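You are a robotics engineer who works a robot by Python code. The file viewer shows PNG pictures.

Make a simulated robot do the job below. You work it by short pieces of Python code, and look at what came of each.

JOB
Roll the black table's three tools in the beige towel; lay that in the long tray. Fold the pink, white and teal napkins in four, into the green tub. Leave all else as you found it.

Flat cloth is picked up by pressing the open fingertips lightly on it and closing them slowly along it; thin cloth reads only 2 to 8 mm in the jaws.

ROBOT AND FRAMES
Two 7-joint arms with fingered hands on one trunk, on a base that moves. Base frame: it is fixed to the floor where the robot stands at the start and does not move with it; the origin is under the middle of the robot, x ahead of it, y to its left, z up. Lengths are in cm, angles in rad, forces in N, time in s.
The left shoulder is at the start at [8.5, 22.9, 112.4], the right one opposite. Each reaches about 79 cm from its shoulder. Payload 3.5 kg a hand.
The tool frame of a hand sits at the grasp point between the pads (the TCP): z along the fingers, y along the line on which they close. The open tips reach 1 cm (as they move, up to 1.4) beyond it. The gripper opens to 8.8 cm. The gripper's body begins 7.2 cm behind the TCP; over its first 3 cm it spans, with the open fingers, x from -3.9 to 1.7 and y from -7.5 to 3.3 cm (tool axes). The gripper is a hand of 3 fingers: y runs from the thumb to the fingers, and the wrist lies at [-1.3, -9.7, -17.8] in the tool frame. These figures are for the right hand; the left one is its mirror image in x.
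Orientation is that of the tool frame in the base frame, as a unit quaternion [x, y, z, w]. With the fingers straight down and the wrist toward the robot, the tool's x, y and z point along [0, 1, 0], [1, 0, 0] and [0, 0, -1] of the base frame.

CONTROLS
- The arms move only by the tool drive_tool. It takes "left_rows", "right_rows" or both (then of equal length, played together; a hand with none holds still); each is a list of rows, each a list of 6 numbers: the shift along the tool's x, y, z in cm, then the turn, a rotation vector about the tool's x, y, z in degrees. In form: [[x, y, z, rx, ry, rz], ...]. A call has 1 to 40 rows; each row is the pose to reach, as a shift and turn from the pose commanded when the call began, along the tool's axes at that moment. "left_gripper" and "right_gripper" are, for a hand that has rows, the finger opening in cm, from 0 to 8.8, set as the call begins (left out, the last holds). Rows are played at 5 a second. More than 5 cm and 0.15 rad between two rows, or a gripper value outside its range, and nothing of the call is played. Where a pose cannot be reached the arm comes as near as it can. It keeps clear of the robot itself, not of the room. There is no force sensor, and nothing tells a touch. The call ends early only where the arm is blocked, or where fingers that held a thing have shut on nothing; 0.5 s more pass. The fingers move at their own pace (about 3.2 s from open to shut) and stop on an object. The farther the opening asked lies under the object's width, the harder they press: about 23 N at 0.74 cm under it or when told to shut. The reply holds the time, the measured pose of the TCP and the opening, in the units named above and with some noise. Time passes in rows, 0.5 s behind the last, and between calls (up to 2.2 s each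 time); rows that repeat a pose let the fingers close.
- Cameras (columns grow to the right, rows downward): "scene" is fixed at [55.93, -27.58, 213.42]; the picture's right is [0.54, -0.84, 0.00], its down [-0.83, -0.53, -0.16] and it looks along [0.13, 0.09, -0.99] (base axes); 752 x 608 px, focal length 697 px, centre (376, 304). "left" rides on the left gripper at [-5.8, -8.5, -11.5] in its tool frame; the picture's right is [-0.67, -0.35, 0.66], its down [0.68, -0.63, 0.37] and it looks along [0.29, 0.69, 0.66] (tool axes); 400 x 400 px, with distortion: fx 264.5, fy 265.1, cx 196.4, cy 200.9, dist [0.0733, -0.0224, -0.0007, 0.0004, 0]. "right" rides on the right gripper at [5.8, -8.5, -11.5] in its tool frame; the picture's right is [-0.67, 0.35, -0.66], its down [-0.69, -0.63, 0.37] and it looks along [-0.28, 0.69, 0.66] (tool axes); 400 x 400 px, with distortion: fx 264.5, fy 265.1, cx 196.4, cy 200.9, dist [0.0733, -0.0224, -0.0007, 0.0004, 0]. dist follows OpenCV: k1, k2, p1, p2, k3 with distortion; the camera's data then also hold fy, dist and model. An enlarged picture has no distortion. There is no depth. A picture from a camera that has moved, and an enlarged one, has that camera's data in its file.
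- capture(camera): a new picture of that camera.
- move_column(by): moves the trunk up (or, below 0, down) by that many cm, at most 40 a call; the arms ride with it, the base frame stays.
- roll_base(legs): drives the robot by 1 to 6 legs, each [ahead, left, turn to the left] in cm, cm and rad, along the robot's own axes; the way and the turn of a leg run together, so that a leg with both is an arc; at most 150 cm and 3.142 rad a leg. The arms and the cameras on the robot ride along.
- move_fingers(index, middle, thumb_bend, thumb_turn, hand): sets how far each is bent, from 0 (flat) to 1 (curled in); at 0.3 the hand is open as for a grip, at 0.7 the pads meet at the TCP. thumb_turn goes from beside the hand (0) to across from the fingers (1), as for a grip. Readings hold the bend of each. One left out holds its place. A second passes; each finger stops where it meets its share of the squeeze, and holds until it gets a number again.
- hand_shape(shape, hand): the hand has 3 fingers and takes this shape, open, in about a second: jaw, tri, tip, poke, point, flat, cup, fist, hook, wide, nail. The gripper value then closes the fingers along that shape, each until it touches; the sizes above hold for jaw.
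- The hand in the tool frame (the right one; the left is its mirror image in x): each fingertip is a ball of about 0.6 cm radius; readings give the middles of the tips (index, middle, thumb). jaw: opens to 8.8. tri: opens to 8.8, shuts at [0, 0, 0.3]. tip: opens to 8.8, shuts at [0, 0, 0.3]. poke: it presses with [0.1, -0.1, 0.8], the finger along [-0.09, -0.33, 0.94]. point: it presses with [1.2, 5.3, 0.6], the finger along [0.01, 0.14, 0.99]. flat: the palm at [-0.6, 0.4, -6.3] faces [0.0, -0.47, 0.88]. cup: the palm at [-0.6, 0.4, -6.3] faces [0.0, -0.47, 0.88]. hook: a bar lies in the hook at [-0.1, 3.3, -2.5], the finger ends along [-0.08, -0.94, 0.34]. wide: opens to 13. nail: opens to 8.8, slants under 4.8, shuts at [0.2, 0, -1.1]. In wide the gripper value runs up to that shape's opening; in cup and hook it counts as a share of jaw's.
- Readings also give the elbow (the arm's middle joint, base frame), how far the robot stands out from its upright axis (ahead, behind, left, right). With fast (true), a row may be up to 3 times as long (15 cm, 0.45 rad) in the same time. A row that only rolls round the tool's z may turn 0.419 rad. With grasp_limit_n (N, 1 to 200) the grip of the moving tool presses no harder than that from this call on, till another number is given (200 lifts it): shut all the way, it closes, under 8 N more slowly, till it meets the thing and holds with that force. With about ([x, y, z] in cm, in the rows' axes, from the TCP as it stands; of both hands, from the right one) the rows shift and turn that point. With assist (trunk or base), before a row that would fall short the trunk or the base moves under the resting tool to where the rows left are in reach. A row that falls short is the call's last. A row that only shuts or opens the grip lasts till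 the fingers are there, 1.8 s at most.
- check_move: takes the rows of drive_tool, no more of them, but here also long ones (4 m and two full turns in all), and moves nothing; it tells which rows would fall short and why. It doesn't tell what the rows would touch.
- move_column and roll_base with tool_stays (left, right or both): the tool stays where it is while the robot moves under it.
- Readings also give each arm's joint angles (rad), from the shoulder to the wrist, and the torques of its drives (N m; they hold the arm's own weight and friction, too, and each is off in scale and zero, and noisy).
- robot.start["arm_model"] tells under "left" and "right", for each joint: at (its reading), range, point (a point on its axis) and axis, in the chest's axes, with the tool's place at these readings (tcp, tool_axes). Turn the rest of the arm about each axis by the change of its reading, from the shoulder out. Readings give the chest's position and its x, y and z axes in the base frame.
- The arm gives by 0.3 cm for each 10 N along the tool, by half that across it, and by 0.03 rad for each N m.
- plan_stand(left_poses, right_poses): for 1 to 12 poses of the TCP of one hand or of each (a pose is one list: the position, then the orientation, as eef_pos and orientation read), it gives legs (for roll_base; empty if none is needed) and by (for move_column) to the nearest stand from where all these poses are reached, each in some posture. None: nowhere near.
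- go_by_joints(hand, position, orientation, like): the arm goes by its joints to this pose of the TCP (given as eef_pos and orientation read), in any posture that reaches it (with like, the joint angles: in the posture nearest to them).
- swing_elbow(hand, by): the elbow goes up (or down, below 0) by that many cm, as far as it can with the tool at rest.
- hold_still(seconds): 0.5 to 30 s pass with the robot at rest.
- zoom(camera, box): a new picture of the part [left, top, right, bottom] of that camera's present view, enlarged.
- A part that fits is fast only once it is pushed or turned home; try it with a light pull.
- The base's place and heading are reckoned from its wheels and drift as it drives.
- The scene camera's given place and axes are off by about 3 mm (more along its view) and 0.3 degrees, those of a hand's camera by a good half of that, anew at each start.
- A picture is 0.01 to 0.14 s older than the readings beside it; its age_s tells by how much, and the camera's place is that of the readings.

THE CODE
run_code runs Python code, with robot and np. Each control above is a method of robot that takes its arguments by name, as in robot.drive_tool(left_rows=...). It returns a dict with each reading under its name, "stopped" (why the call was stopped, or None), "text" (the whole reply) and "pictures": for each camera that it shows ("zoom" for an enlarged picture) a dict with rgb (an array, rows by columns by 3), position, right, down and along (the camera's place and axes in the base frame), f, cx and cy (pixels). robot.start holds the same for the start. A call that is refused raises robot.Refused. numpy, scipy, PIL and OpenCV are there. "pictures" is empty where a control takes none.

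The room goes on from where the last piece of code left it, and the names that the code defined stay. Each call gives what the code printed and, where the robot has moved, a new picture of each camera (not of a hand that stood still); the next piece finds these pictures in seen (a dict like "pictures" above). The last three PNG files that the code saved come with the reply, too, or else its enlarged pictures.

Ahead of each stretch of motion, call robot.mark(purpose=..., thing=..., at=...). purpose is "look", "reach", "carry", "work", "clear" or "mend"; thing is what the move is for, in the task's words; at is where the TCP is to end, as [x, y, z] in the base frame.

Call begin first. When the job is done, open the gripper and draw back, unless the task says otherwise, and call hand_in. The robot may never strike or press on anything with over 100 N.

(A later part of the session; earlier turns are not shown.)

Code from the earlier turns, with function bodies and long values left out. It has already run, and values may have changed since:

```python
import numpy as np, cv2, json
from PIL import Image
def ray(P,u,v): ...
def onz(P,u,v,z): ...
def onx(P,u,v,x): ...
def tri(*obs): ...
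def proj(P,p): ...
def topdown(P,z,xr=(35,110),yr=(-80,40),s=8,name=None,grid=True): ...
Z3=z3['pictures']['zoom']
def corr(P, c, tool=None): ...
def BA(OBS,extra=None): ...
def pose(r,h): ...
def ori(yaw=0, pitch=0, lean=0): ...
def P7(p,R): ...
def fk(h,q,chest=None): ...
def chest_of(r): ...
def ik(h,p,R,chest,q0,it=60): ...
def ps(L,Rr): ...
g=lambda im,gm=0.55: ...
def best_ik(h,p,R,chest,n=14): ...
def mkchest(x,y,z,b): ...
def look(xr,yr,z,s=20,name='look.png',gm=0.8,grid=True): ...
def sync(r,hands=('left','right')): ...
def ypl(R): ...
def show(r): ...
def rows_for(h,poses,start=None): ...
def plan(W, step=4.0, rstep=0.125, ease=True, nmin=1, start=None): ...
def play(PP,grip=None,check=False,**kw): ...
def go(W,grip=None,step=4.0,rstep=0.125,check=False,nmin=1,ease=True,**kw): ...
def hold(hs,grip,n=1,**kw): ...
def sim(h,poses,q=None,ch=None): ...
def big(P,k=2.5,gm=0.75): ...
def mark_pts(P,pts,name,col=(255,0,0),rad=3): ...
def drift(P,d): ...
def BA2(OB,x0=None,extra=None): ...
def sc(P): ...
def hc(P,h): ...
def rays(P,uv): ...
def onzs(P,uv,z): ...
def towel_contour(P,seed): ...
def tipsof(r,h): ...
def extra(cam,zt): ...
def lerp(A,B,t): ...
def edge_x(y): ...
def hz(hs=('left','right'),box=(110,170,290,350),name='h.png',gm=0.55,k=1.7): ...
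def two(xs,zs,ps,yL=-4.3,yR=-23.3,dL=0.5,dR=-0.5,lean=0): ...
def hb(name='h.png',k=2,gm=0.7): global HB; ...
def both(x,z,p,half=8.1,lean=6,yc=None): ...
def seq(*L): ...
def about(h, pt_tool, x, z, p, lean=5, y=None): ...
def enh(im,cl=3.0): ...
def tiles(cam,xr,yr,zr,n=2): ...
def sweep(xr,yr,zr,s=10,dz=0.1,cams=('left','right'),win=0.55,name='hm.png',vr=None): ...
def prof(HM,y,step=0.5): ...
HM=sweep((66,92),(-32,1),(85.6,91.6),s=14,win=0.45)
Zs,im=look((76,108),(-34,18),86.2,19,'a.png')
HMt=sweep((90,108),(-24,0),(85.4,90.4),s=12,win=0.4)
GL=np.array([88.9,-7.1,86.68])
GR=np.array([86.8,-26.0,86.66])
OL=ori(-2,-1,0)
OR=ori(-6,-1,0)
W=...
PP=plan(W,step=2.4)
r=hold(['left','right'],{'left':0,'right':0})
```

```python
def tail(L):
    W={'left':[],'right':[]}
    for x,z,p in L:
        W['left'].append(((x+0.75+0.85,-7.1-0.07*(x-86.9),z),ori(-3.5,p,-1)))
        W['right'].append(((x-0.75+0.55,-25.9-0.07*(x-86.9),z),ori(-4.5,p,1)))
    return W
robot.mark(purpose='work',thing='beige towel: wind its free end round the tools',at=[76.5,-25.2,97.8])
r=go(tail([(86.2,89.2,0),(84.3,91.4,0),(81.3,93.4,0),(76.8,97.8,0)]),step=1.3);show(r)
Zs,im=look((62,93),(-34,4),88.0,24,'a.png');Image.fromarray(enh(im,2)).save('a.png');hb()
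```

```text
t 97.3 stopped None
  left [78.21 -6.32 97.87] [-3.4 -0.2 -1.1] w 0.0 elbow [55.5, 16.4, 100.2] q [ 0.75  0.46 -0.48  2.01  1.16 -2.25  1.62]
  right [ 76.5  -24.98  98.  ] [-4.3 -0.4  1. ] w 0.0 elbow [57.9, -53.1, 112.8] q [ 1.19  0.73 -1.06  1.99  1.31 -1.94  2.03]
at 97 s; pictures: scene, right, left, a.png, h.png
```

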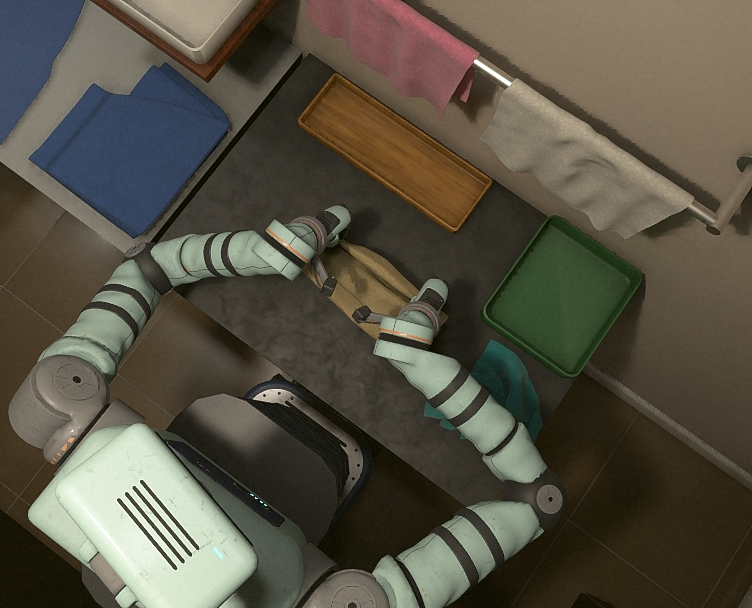

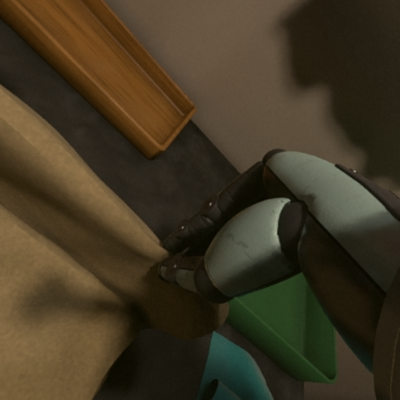

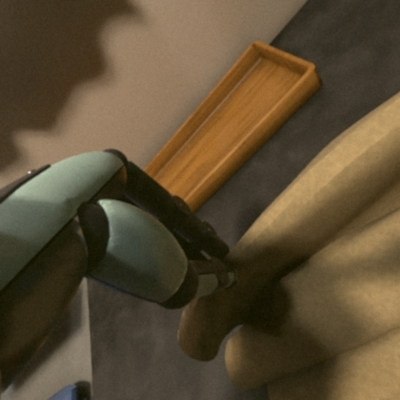

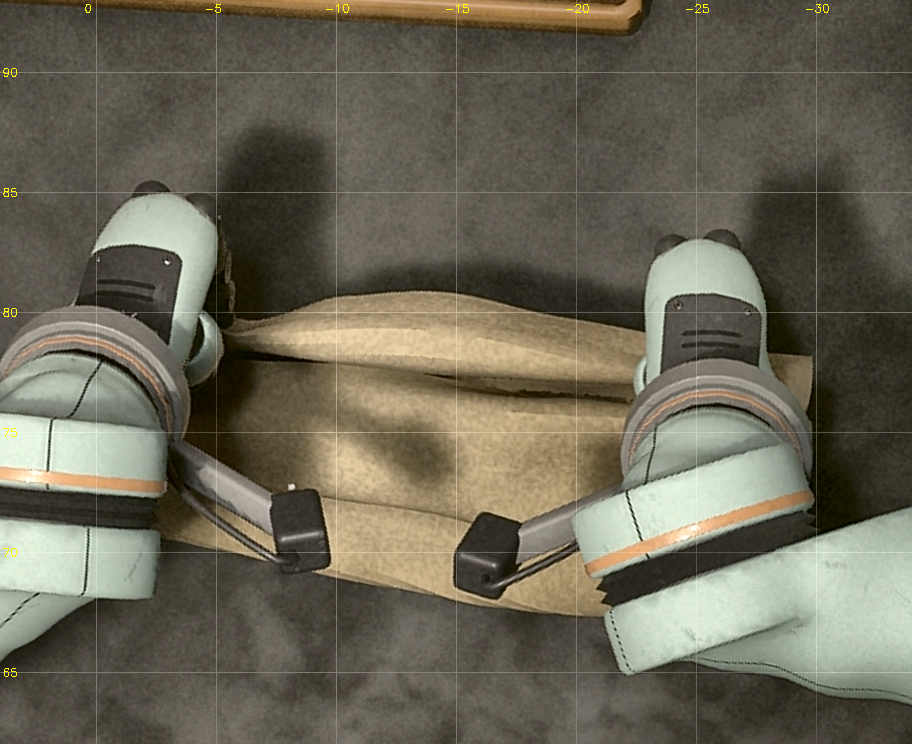

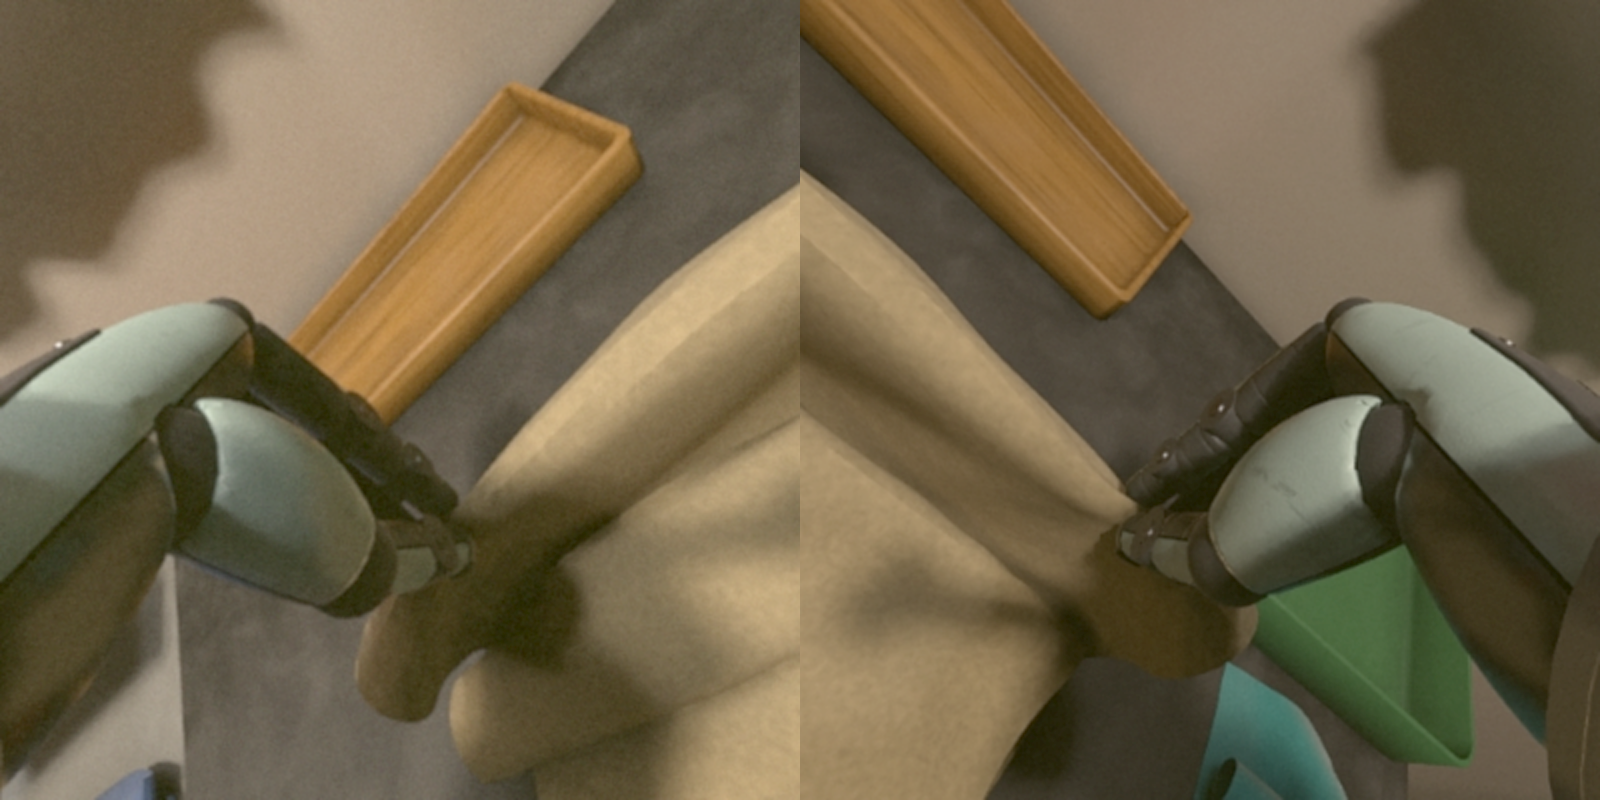

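```python
HM=sweep((64,82),(-30,0),(85.6,98),s=14,dz=0.15,win=0.45)
for y in (-6,-8,-11,-13,-15,-17,-19,-21): prof(HM,y,.5)
```

```text
y -6 72.1:85.6 72.6:85.6 73.6:92.1 74.1:91.9 74.6:92.2 75.1:92.2 75.6:92.1 76.1:91.6 79.1:92.8
y -8 70.6:96.7 71.1:96.4 71.6:94.9 72.1:93.7 72.6:93.0 73.1:92.1 73.6:92.1 74.1:94.0 74.6:93.0 75.1:92.5 75.6:91.9 76.1:91.3 76.6:90.9 77.1:90.7 77.6:97.2 78.1:97.0 81.6:89.2
y -11 72.6:94.9 73.1:93.3 73.6:92.1 74.1:91.2 74.6:90.9 75.1:90.9 75.6:90.7 76.1:90.7 76.6:96.6 77.1:92.4 77.6:92.4 78.1:95.4 78.6:96.0 79.1:96.0 79.6:96.0 80.1:92.5 80.6:92.5 81.1:96.7 81.6:87.4
y -13 75.1:92.1 75.6:91.2 76.1:90.6 76.6:93.6 77.1:97.9 77.6:96.0 78.1:95.8 78.6:95.8 79.1:95.8 79.6:95.8 80.1:95.7 80.6:95.2 81.1:95.1 81.6:92.2
y -15 76.6:97.8 77.1:97.9 77.6:97.9 78.1:93.9 78.6:95.7 79.1:95.7 79.6:95.7 80.1:95.7 80.6:97.5 81.6:88.8
y -17 74.6:95.7 75.1:95.4 75.6:90.3 76.1:90.1 76.6:90.1 77.1:90.1 77.6:89.7 78.1:95.7 78.6:95.7 79.1:95.7 79.6:95.7 80.1:95.4 80.6:95.1 81.1:94.8 81.6:88.6
y -19 74.6:90.9 75.1:90.4 75.6:90.3 76.1:96.4 76.6:96.3 77.1:95.4 77.6:95.8 78.1:95.8 78.6:95.8 79.1:95.7 79.6:85.6 80.1:85.6 80.6:85.6 81.1:85.8 81.6:85.9
y -21 69.1:96.0 69.6:94.9 70.1:93.4 70.6:91.8 71.1:95.8 71.6:93.9 72.1:92.1 72.6:90.0 73.1:89.4 73.6:89.5 74.1:89.8 74.6:90.4 75.1:90.1 75.6:90.0 76.1:96.4 76.6:96.1 77.1:91.3 77.6:96.0 78.1:96.0 78.6:96.0 79.1:86.5 79.6:86.5 80.1:86.5 80.6:86.5 81.1:86.2 81.6:86.1
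at 97 s; pictures: hm.png
```

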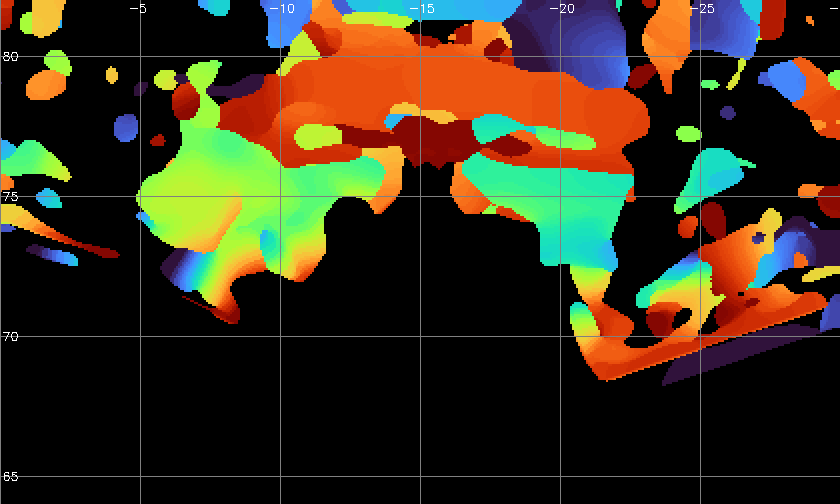

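```python
r=go(tail([(72.8,101.7,0)]),step=1.2);show(r)
Zs,im=look((58,88),(-34,4),88.0,24,'a.png');Image.fromarray(enh(im,2)).save('a.png');hb()
```

```text
t 99.2 stopped None
  left [ 74.17  -5.98 101.77] [-3.4  0.3 -1. ] w 0.0 elbow [57.1, 18.6, 103.3] q [ 0.83  0.56 -0.53  2.18  1.5  -2.51  1.97]
  right [ 72.53 -24.77 101.95] [-4.3 -0.4  1. ] w 0.0 elbow [58.3, -53.8, 115.9] q [ 1.28  0.78 -1.06  2.15  1.51 -2.1   2.23]
at 100 s; pictures: scene, right, left, a.png, h.png
```

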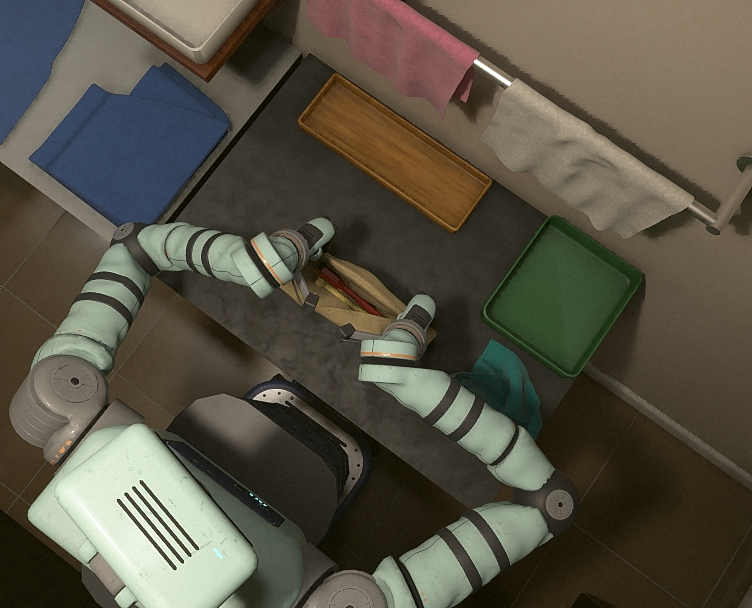

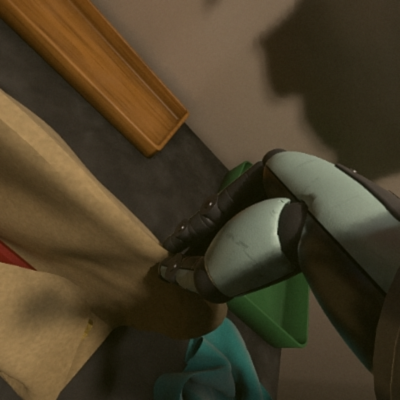

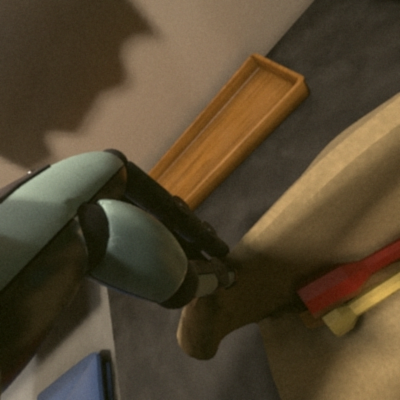

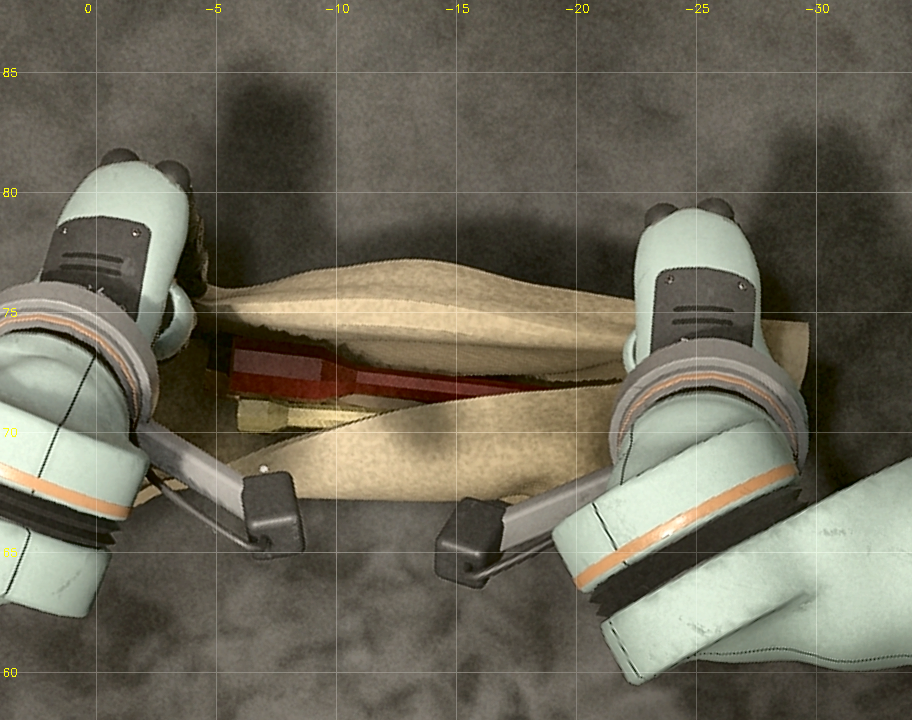

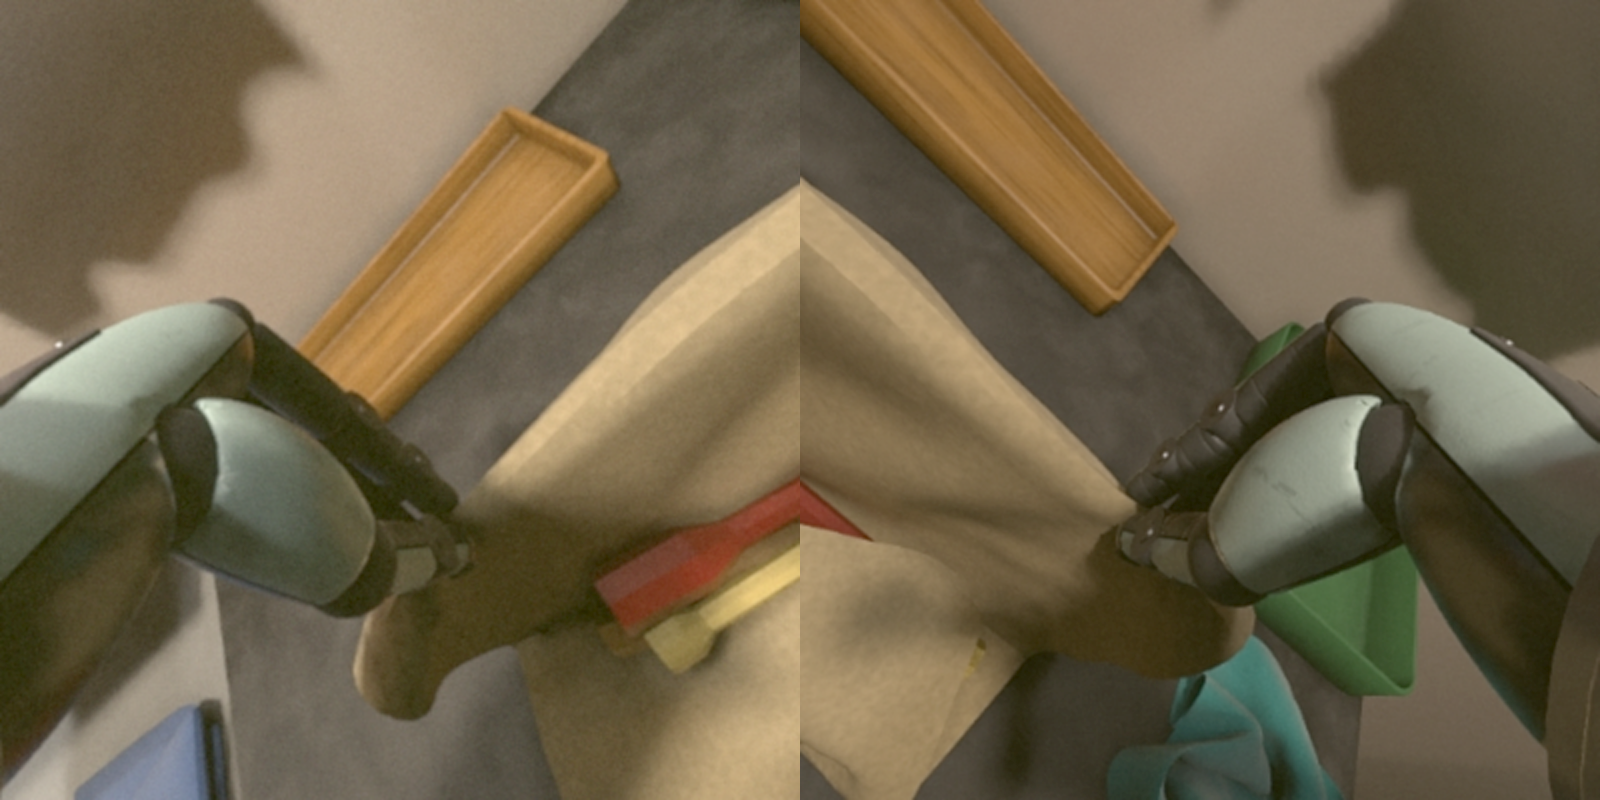

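```python
up=tail([(73.2,106.5,-8)])
for x,yw in ((57.5,0),(57.5,30),(60,0),(62,0)):
    W={'left':up['left']+[((80,-6,100),ori(-3)),((x+3,-4,95),ori(-yw-3)),((x+.7,-4,87),ori(-yw-3))],'right':up['right']+[((80,-25,100),ori(-3)),((x+3,-24,95),ori(yw-3)),((x-.7,-24,87),ori(yw-3))]}
    print(x,yw);PP=plan(W);print(robot.check_move(**{h+'_rows':rows_for(h,PP[h]) for h in PP})['text'].split('fingertips')[0])
```

```text
57.5 0
left hand would fall short: row 9, 10, 11, 12, 13 (row 9: joint 4 at its end (1 is at the shoulder); short by 1.4 cm and 0.0 rad; another posture of the arm reaches the last pose; with assist the robot looks for a place from which the rows are in reach)
left 
57.5 30
left hand would fall short: row 10, 11, 12, 13, 14 (row 10: joint 4 at its end (1 is at the shoulder); short by 1.9 cm and 0.052 rad; another posture of the arm reaches the last pose; with assist the robot looks for a place from which the rows are in reach)
left 
60 0
left hand would fall short: row 10 (row 10: joint 4 at its end (1 is at the shoulder); short by 1.6 cm and 0.0 rad; another posture of the arm reaches the last pose; with assist the robot looks for a place from which the rows are in reach)
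left 
62 0
every row is in reach
left
at 100 s; pictures: scene
```

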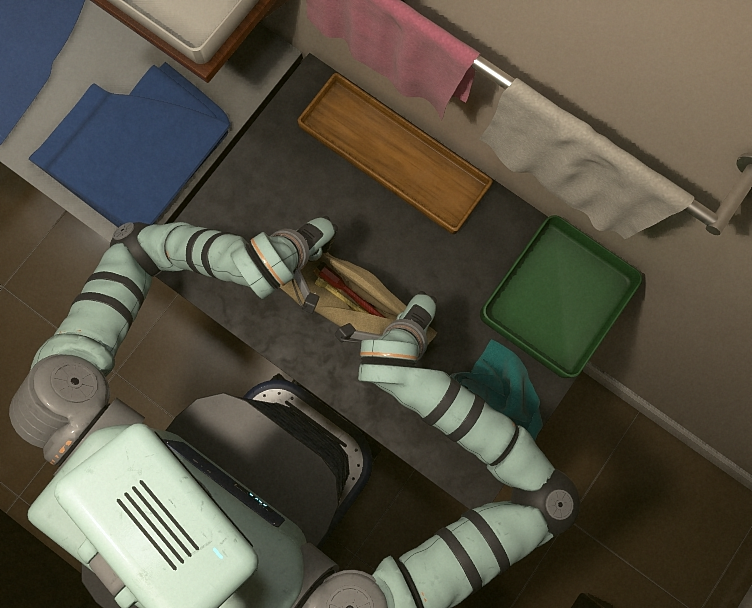

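```python
robot.mark(purpose='mend',thing='beige towel: sling the tools back toward its near edge',at=[72.6,-24.8,106.8])
r=robot.move_column(by=5);sync(r);show(r);print(r['chest position'],r['chest axes'])
Zs,im=look((52,82),(-34,4),87.0,24,'a.png');Image.fromarray(enh(im,2)).save('a.png');hb()
```

```text
t 101.1 stopped None
  left [ 74.21  -6.03 106.65] [-3.7  0.1 -1.1] w 0.0 elbow [58.6, 24.0, 120.1] q [ 1.13  0.9  -0.97  2.15  1.43 -1.94  1.98]
  right [ 72.53 -24.76 106.81] [-4.3 -0.4  0.9] w 0.0 elbow [57.5, -53.9, 126.7] q [ 1.44  0.84 -1.3   2.11  1.46 -1.83  2.2 ]
[26.8, -15.17, 125.2] [[0.9974, -0.0546, -0.0475], [0.0546, 0.9985, -0.0002], [0.0475, -0.0024, 0.9989]]
at 102 s; pictures: scene, right, left, a.png, h.png
```

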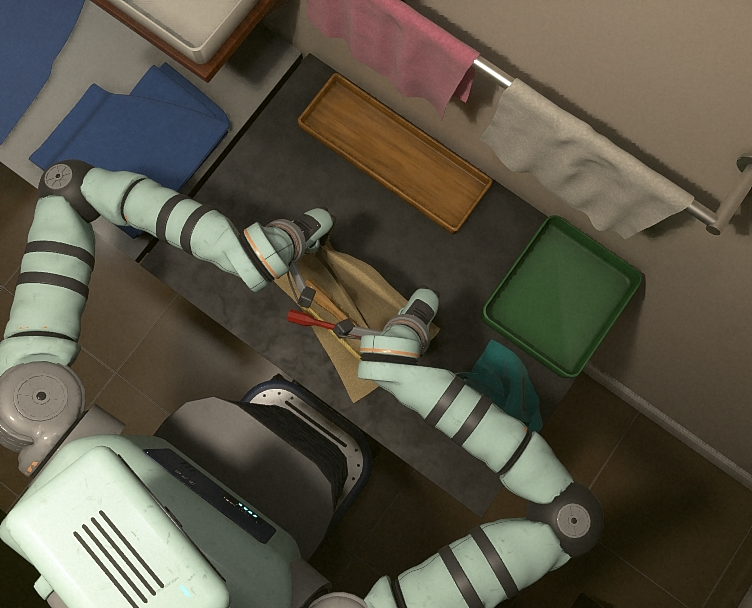

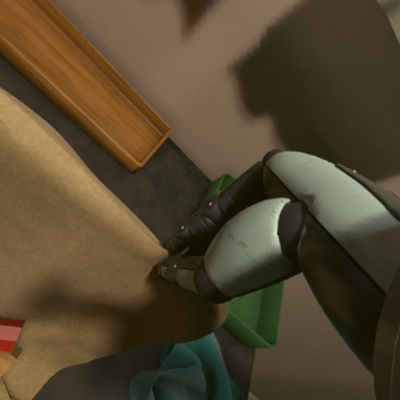

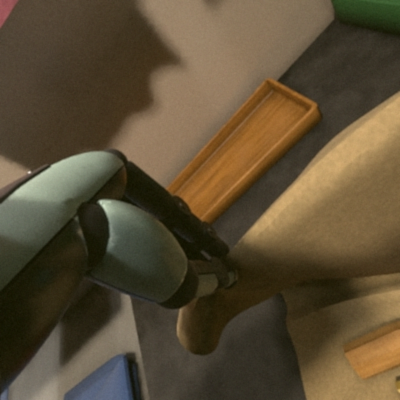

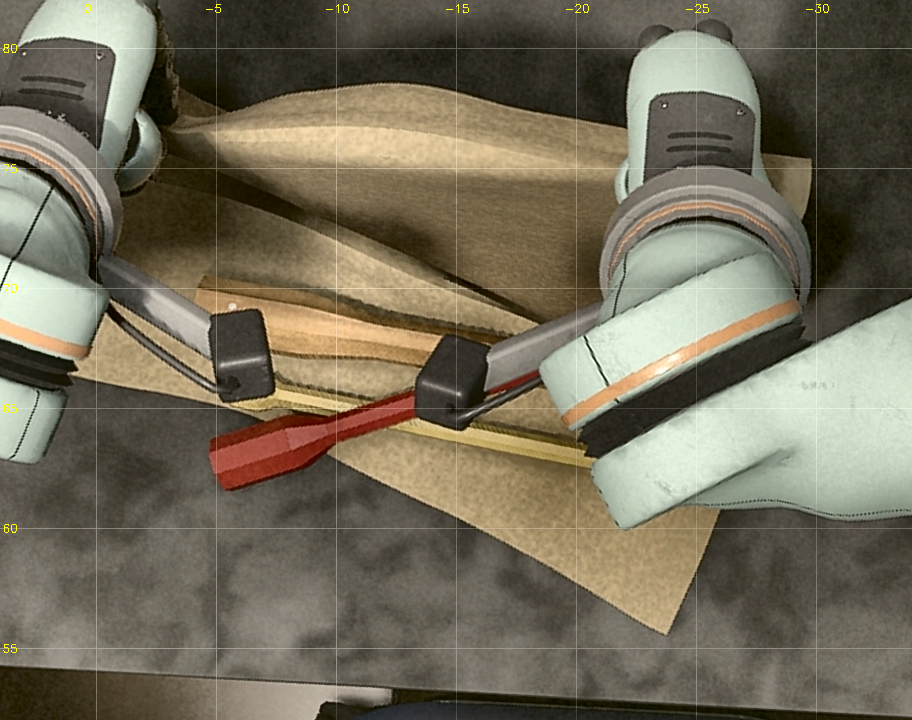

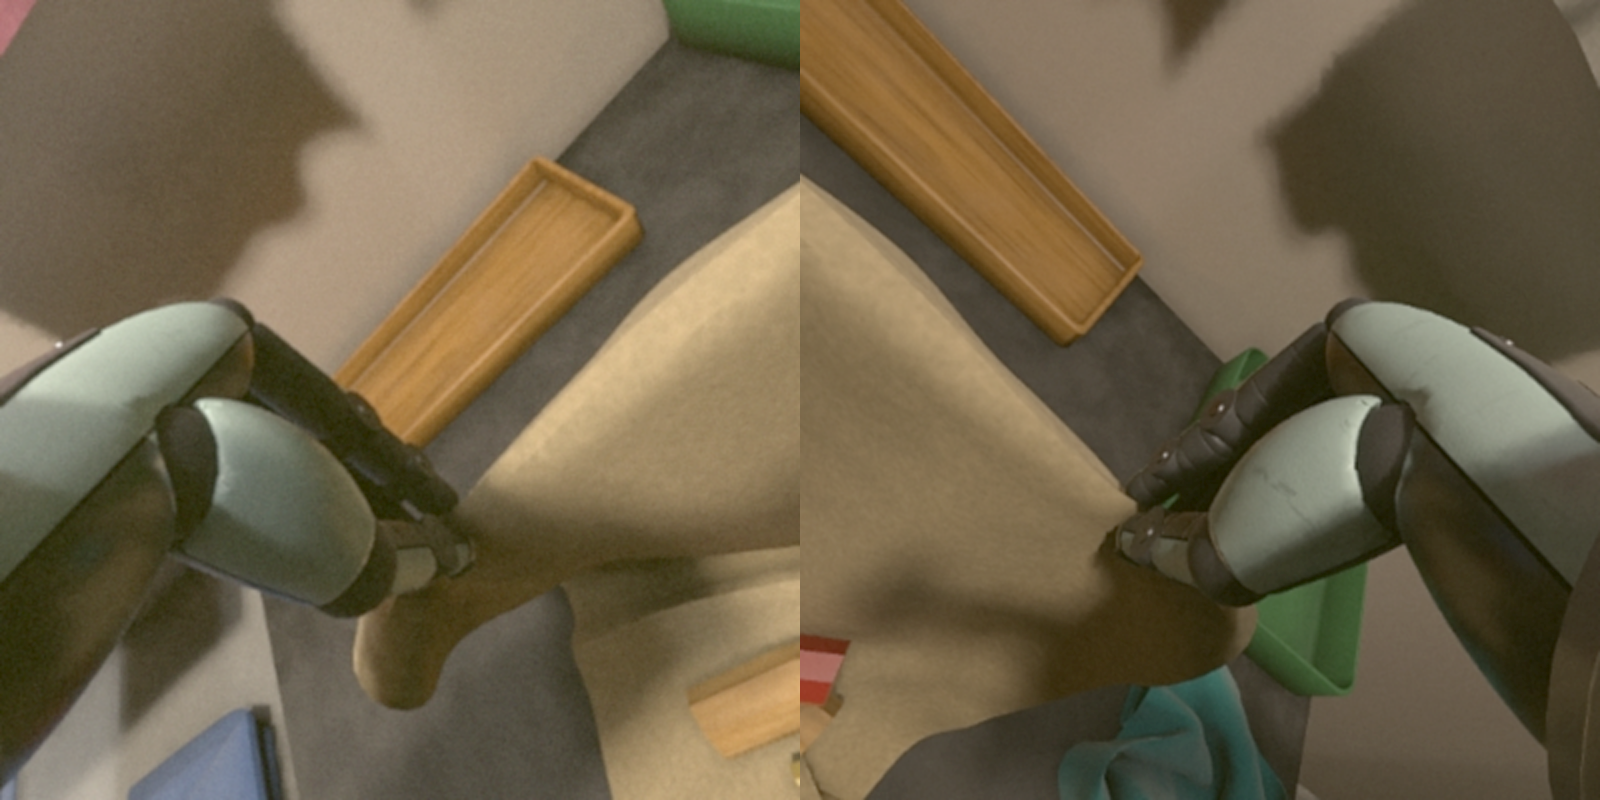

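```python
robot.mark(purpose='mend',thing='beige towel: lay it flat again',at=[87,-26,87.9])
W={'left':[((73.2,-6.0,103),ori(-3.5,0,-1)),((74.6,-6.1,99.5),ori(-3.5,0,-1)),((79.5,-6.5,95.5),ori(-3.5,0,-1)),((84.5,-6.8,91.5),ori(-3.5,0,-1)),((88.2,-7.1,88.0),ori(-3,0,0))],
   'right':[((75.0,-24.9,103.8),ori(-4.4,0,1)),((77.5,-25.0,100.5),ori(-4.4,0,1)),((81.0,-25.3,96.3),ori(-4.4,0,1)),((84.3,-25.6,92),ori(-4.5,0,1)),((86.6,-25.8,88.0),ori(-5,0,0))]}
r=go(W,step=1.5);show(r)
Zs,im=look((52,94),(-36,6),87.0,20,'a.png');Image.fromarray(enh(im,2)).save('a.png')
```

```text
t 105.9 stopped None
  left [88.21 -7.06 88.15] [-2.8 -0.1 -0.2] w 0.0 elbow [59.2, 15.5, 111.8] q [ 1.    0.53 -1.09  1.26  0.88 -1.22  1.41]
  right [ 86.53 -25.72  88.1 ] [-4.8  0.1  0.2] w 0.0 elbow [58.1, -46.5, 115.0] q [ 1.17  0.48 -1.35  1.23  0.96 -1.19  1.62]
at 106 s; pictures: scene, right, left, a.png
```

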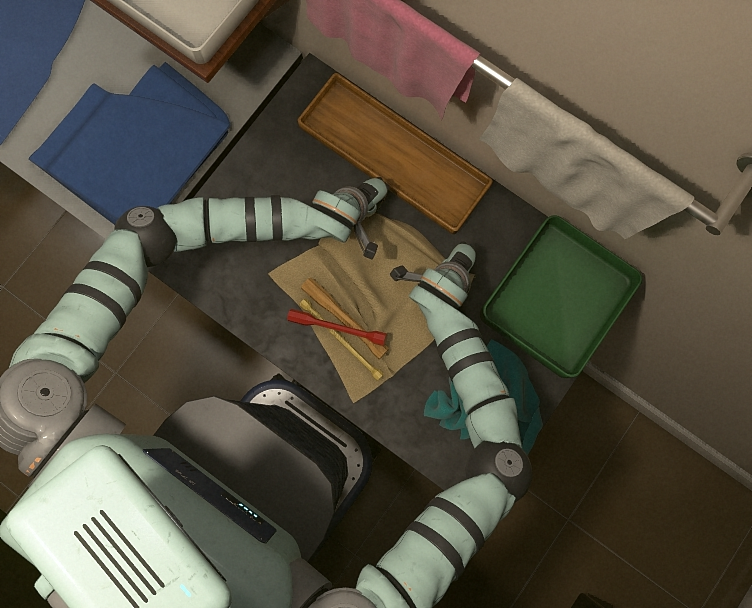

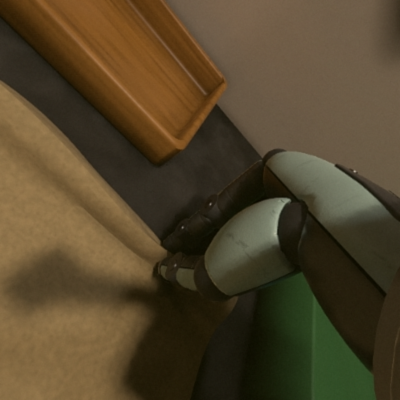

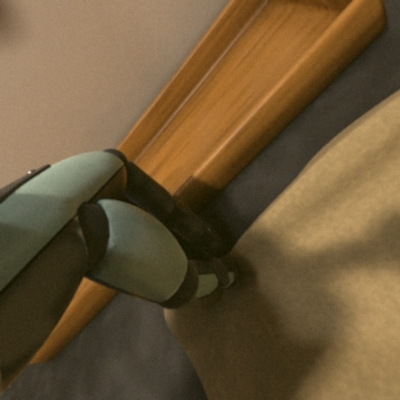

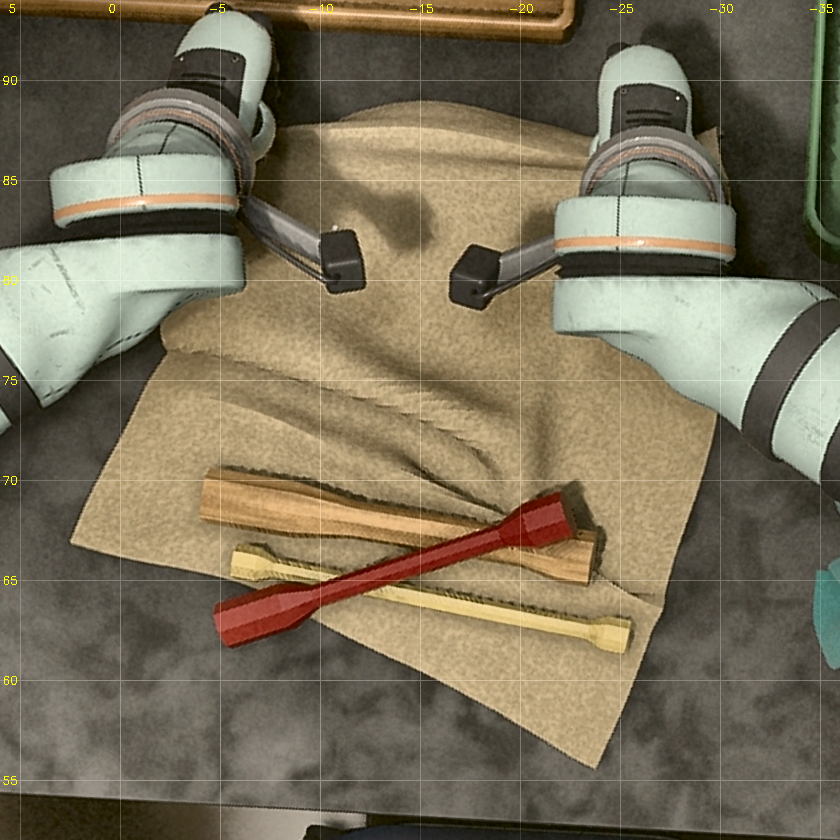

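```python
robot.mark(purpose='clear',thing='beige towel',at=[85,-25,92])
r=hold(['left','right'],{'left':2.2,'right':2.2})
robot.mark(purpose='mend',thing='red tool, which rolled half off the towel',at=[65.3,-12.8,88.5])
W={'left':[((87.6,-6.8,91.5),ori(-3)),((79,3,96),ori(-10,0,-5)),((70.5,8,94),ori(-15,0,-8))],
   'right':[((86,-25.6,91.5),ori(-4)),((75,-20,96.5),ori(8)),((65.4,-12.9,93),ori(18.3))]}
r=go(W,grip={'left':0.6,'right':2.2},step=3.2);show(r)
Zs,im=look((52,94),(-36,6),87.0,20,'a.png');Image.fromarray(enh(im,2)).save('a.png');hb()
```

```text
t 110.4 stopped None
  left [70.43  8.   94.18] [-14.8   0.2  -8. ] w 0.46 elbow [44.7, 35.7, 119.5] q [ 0.57  1.35 -0.91  2.17  0.99 -0.95  1.27]
  right [ 65.3  -12.87  93.09] [18.3 -0.1  0.3] w 2.23 elbow [58.5, -45.7, 115.3] q [ 1.2   0.46 -1.48  2.    0.99 -1.67  2.02]
at 110 s; pictures: scene, right, left, a.png, h.png
```

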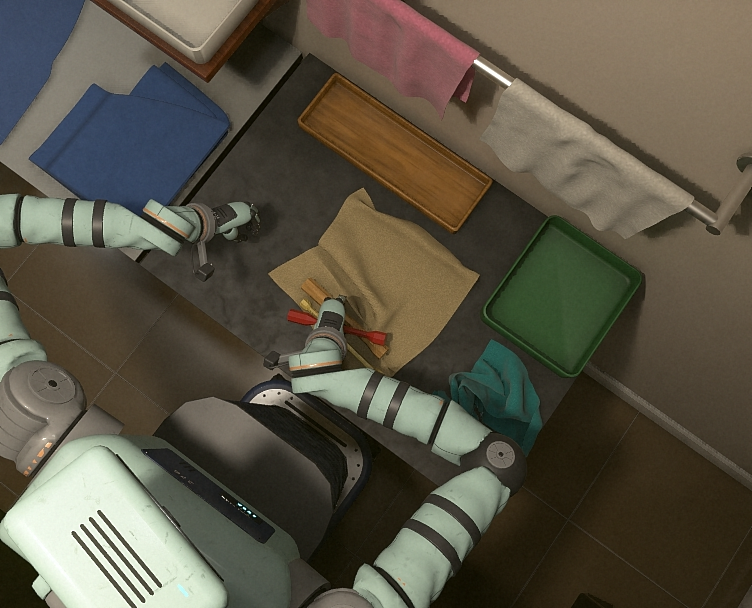

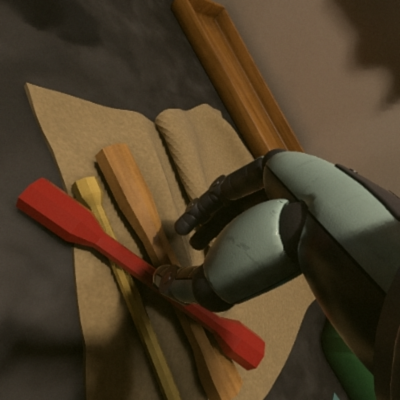

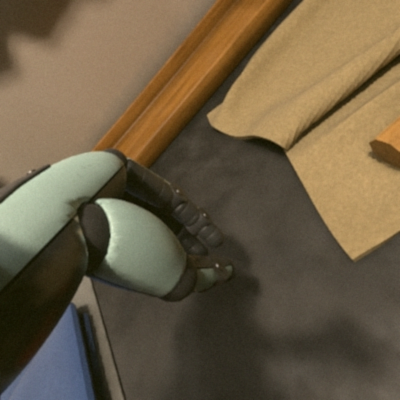

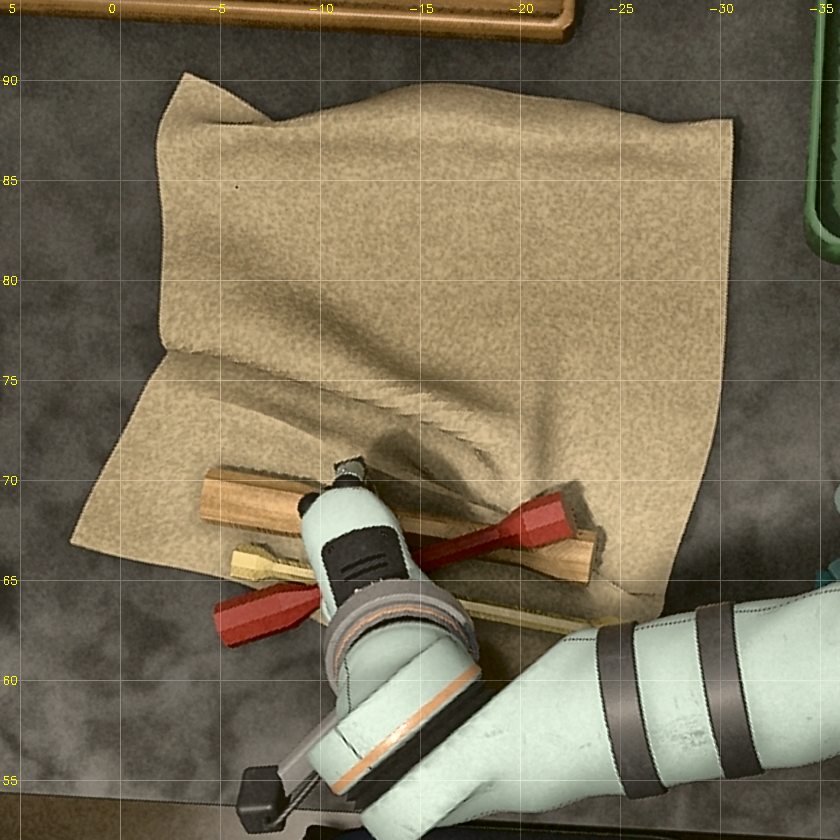

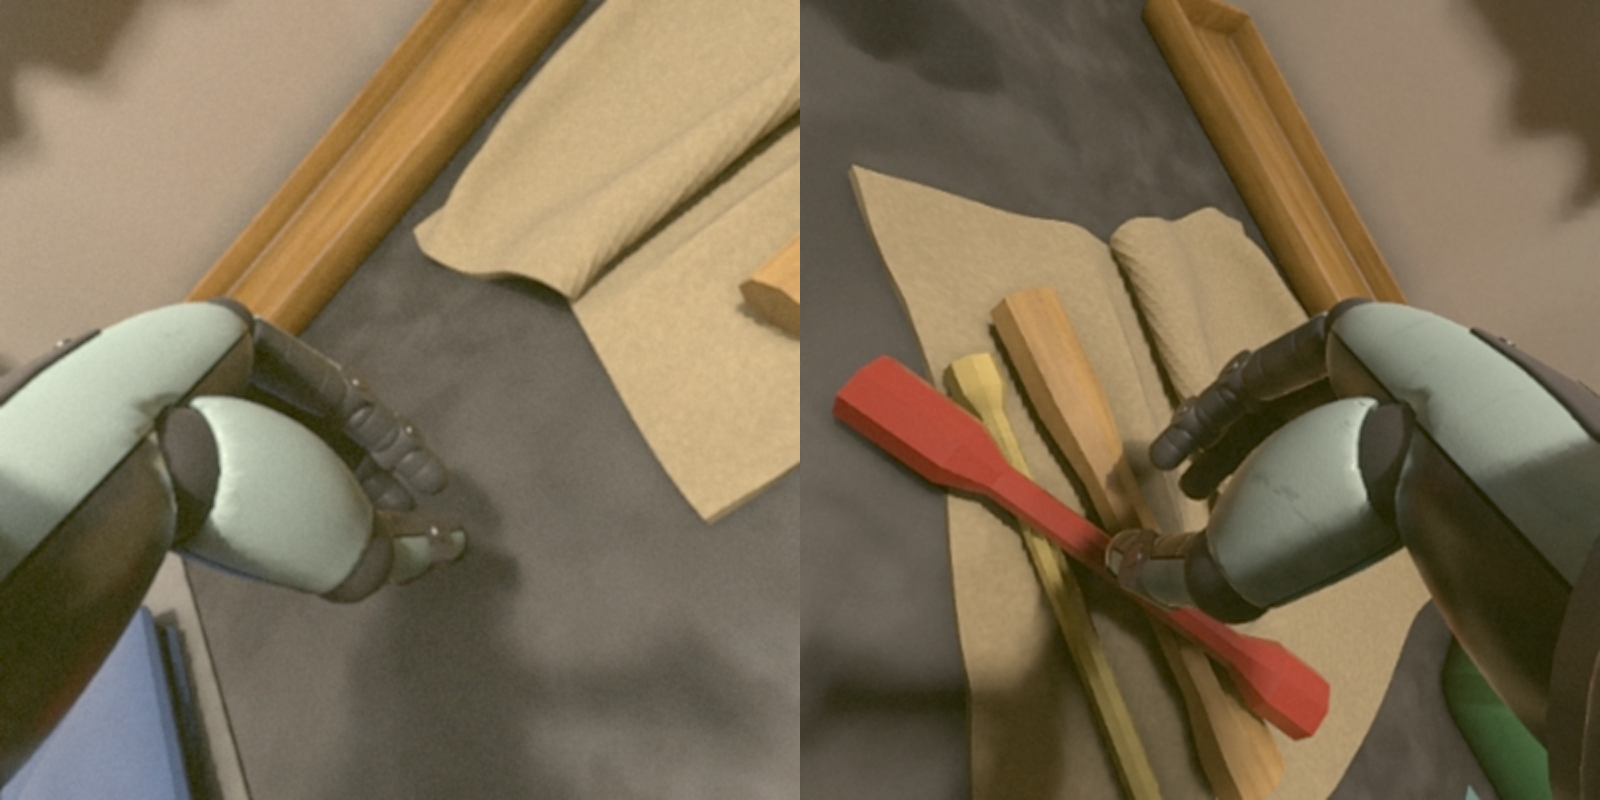

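```python
def tr2(Zs,p,h,u,v):
    a,b=proj(Zs,p)[0];return tri((Zs,a,b),(HB[h],u,v))
ra=tr2(Zs,[62.7,-5.05,87],'right',62,385);rb=tr2(Zs,[68.5,-22.5,87],'right',510,711);print(ra,rb,np.linalg.norm(ra[0]-rb[0]))
def tool_grip(A,B,off=0.0,dz=0.25):
    # A: +y end, B: -y end ; off toward A
    d=(A-B)/np.linalg.norm(A-B);c=(A+B)/2+off*d
    yw=np.degrees(np.arctan2(d[1],d[0]))-90;ln=np.degrees(np.arcsin(d[2]))
    return c+[0,0,dz],ori(yw,0,ln),yw,ln
c,O,yw,ln=tool_grip(ra[0],rb[0],0.85);print(c,yw,ln)
```

```text
(array([62.72, -5.08, 86.85]), [0.06, 0.06]) (array([ 68.08, -22.69,  90.5 ]), [0.09, 0.09]) 18.766038473796222
[ 65.157 -13.087  88.76 ] 16.92880773773203 -11.215533642758757
at 110 s; pictures: none, as the robot has not moved
```

```python
r=go({'right':[(c+[0.12,0,-0.12],O)]},step=1.6,rstep=.08,grasp_limit_n=7)
r=hold(['right'],{'right':0.6});show(r);print(r['right_fingertips'])
```

```text
t 113.0 stopped None
  left [70.36  8.01 94.11] [-14.8   0.2  -8. ] w 0.46 elbow [44.7, 35.7, 119.5] q [ 0.56  1.35 -0.91  2.17  0.99 -0.95  1.28]
  right [ 65.13 -13.07  88.75] [ 17.2   0.3 -11. ] w 1.31 elbow [58.19, -41.8, 113.2] q [ 1.18  0.32 -1.57  1.85  0.99 -1.84  2.07]
[[0.48, 0.97, 0.19], [-0.95, 1.01, 0.21], [-0.04, -1.02, 0.08]]
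at 113 s; pictures: scene, right
```

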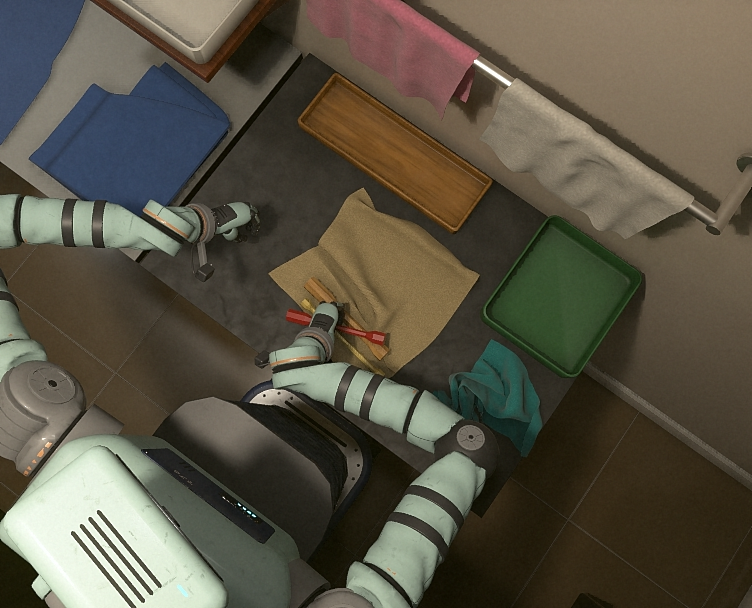

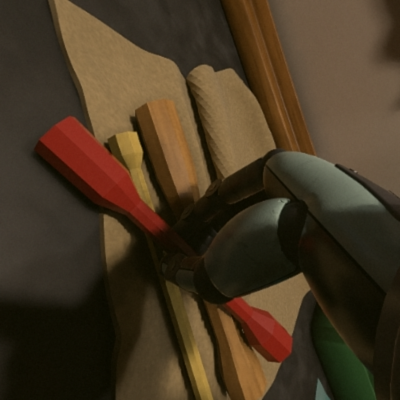

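```python
robot.mark(purpose='mend',thing='beige towel: pull its near-left corner straight',at=[59.3,-1.2,87.0])
W={'right':[((65.6,-13.3,92.3),ori(14,0,-7)),((73,-17,94),ori(3,0,0)),((78,-18,92.5),ori(-3.5))],
   'left':[((70.2,7,93.5),ori(-14,0,-7)),((69,1.2,90.5),ori(-12,0,-3)),((68.6,-0.2,86.9),ori(-10,0,0))]}
r=go(W,step=2.2);show(r)
W={'left':[((59.3,-1.2,86.9),ori(-6,0,0))]}
go(W,check=True,step=1.3)
r=go(W,step=1.3);show(r)
Zs,im=look((52,94),(-36,6),86.5,20,'a.png');Image.fromarray(enh(im,2)).save('a.png')
```

```text
t 115.5 stopped None
  left [68.51 -0.25 87.26] [-9.7  0.1 -0.2] w 0.48 elbow [48.1, 28.9, 109.2] q [ 0.56  0.93 -1.05  2.13  0.7  -1.45  1.63]
  right [ 77.8  -17.98  92.59] [-3.4  0.1 -0.1] w 1.06 elbow [58.8, -45.4, 116.0] q [ 1.21  0.46 -1.37  1.6   1.05 -1.6   2.  ]
9 rows; every row is in reach
left fingertips at the last pose, as now bent (base frame): [[60.1, -1.8, 86.7], [60.2, -0.4, 86.7], [58.2, -1.1, 86.7]]
t 117.6 stopped None
  left [59.31 -1.25 87.2 ] [-6.  -0.1  0.2] w 0.35 elbow [43.3, 28.9, 105.7] q [ 0.36  0.88 -1.09  2.37  0.57 -1.76  1.87]
  right [ 77.87 -18.05  92.61] [-3.4  0.1 -0.1] w 0.85 elbow [58.8, -45.5, 116.0] q [ 1.21  0.46 -1.37  1.61  1.05 -1.6   2.  ]
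at 118 s; pictures: scene, right, left, a.png
```

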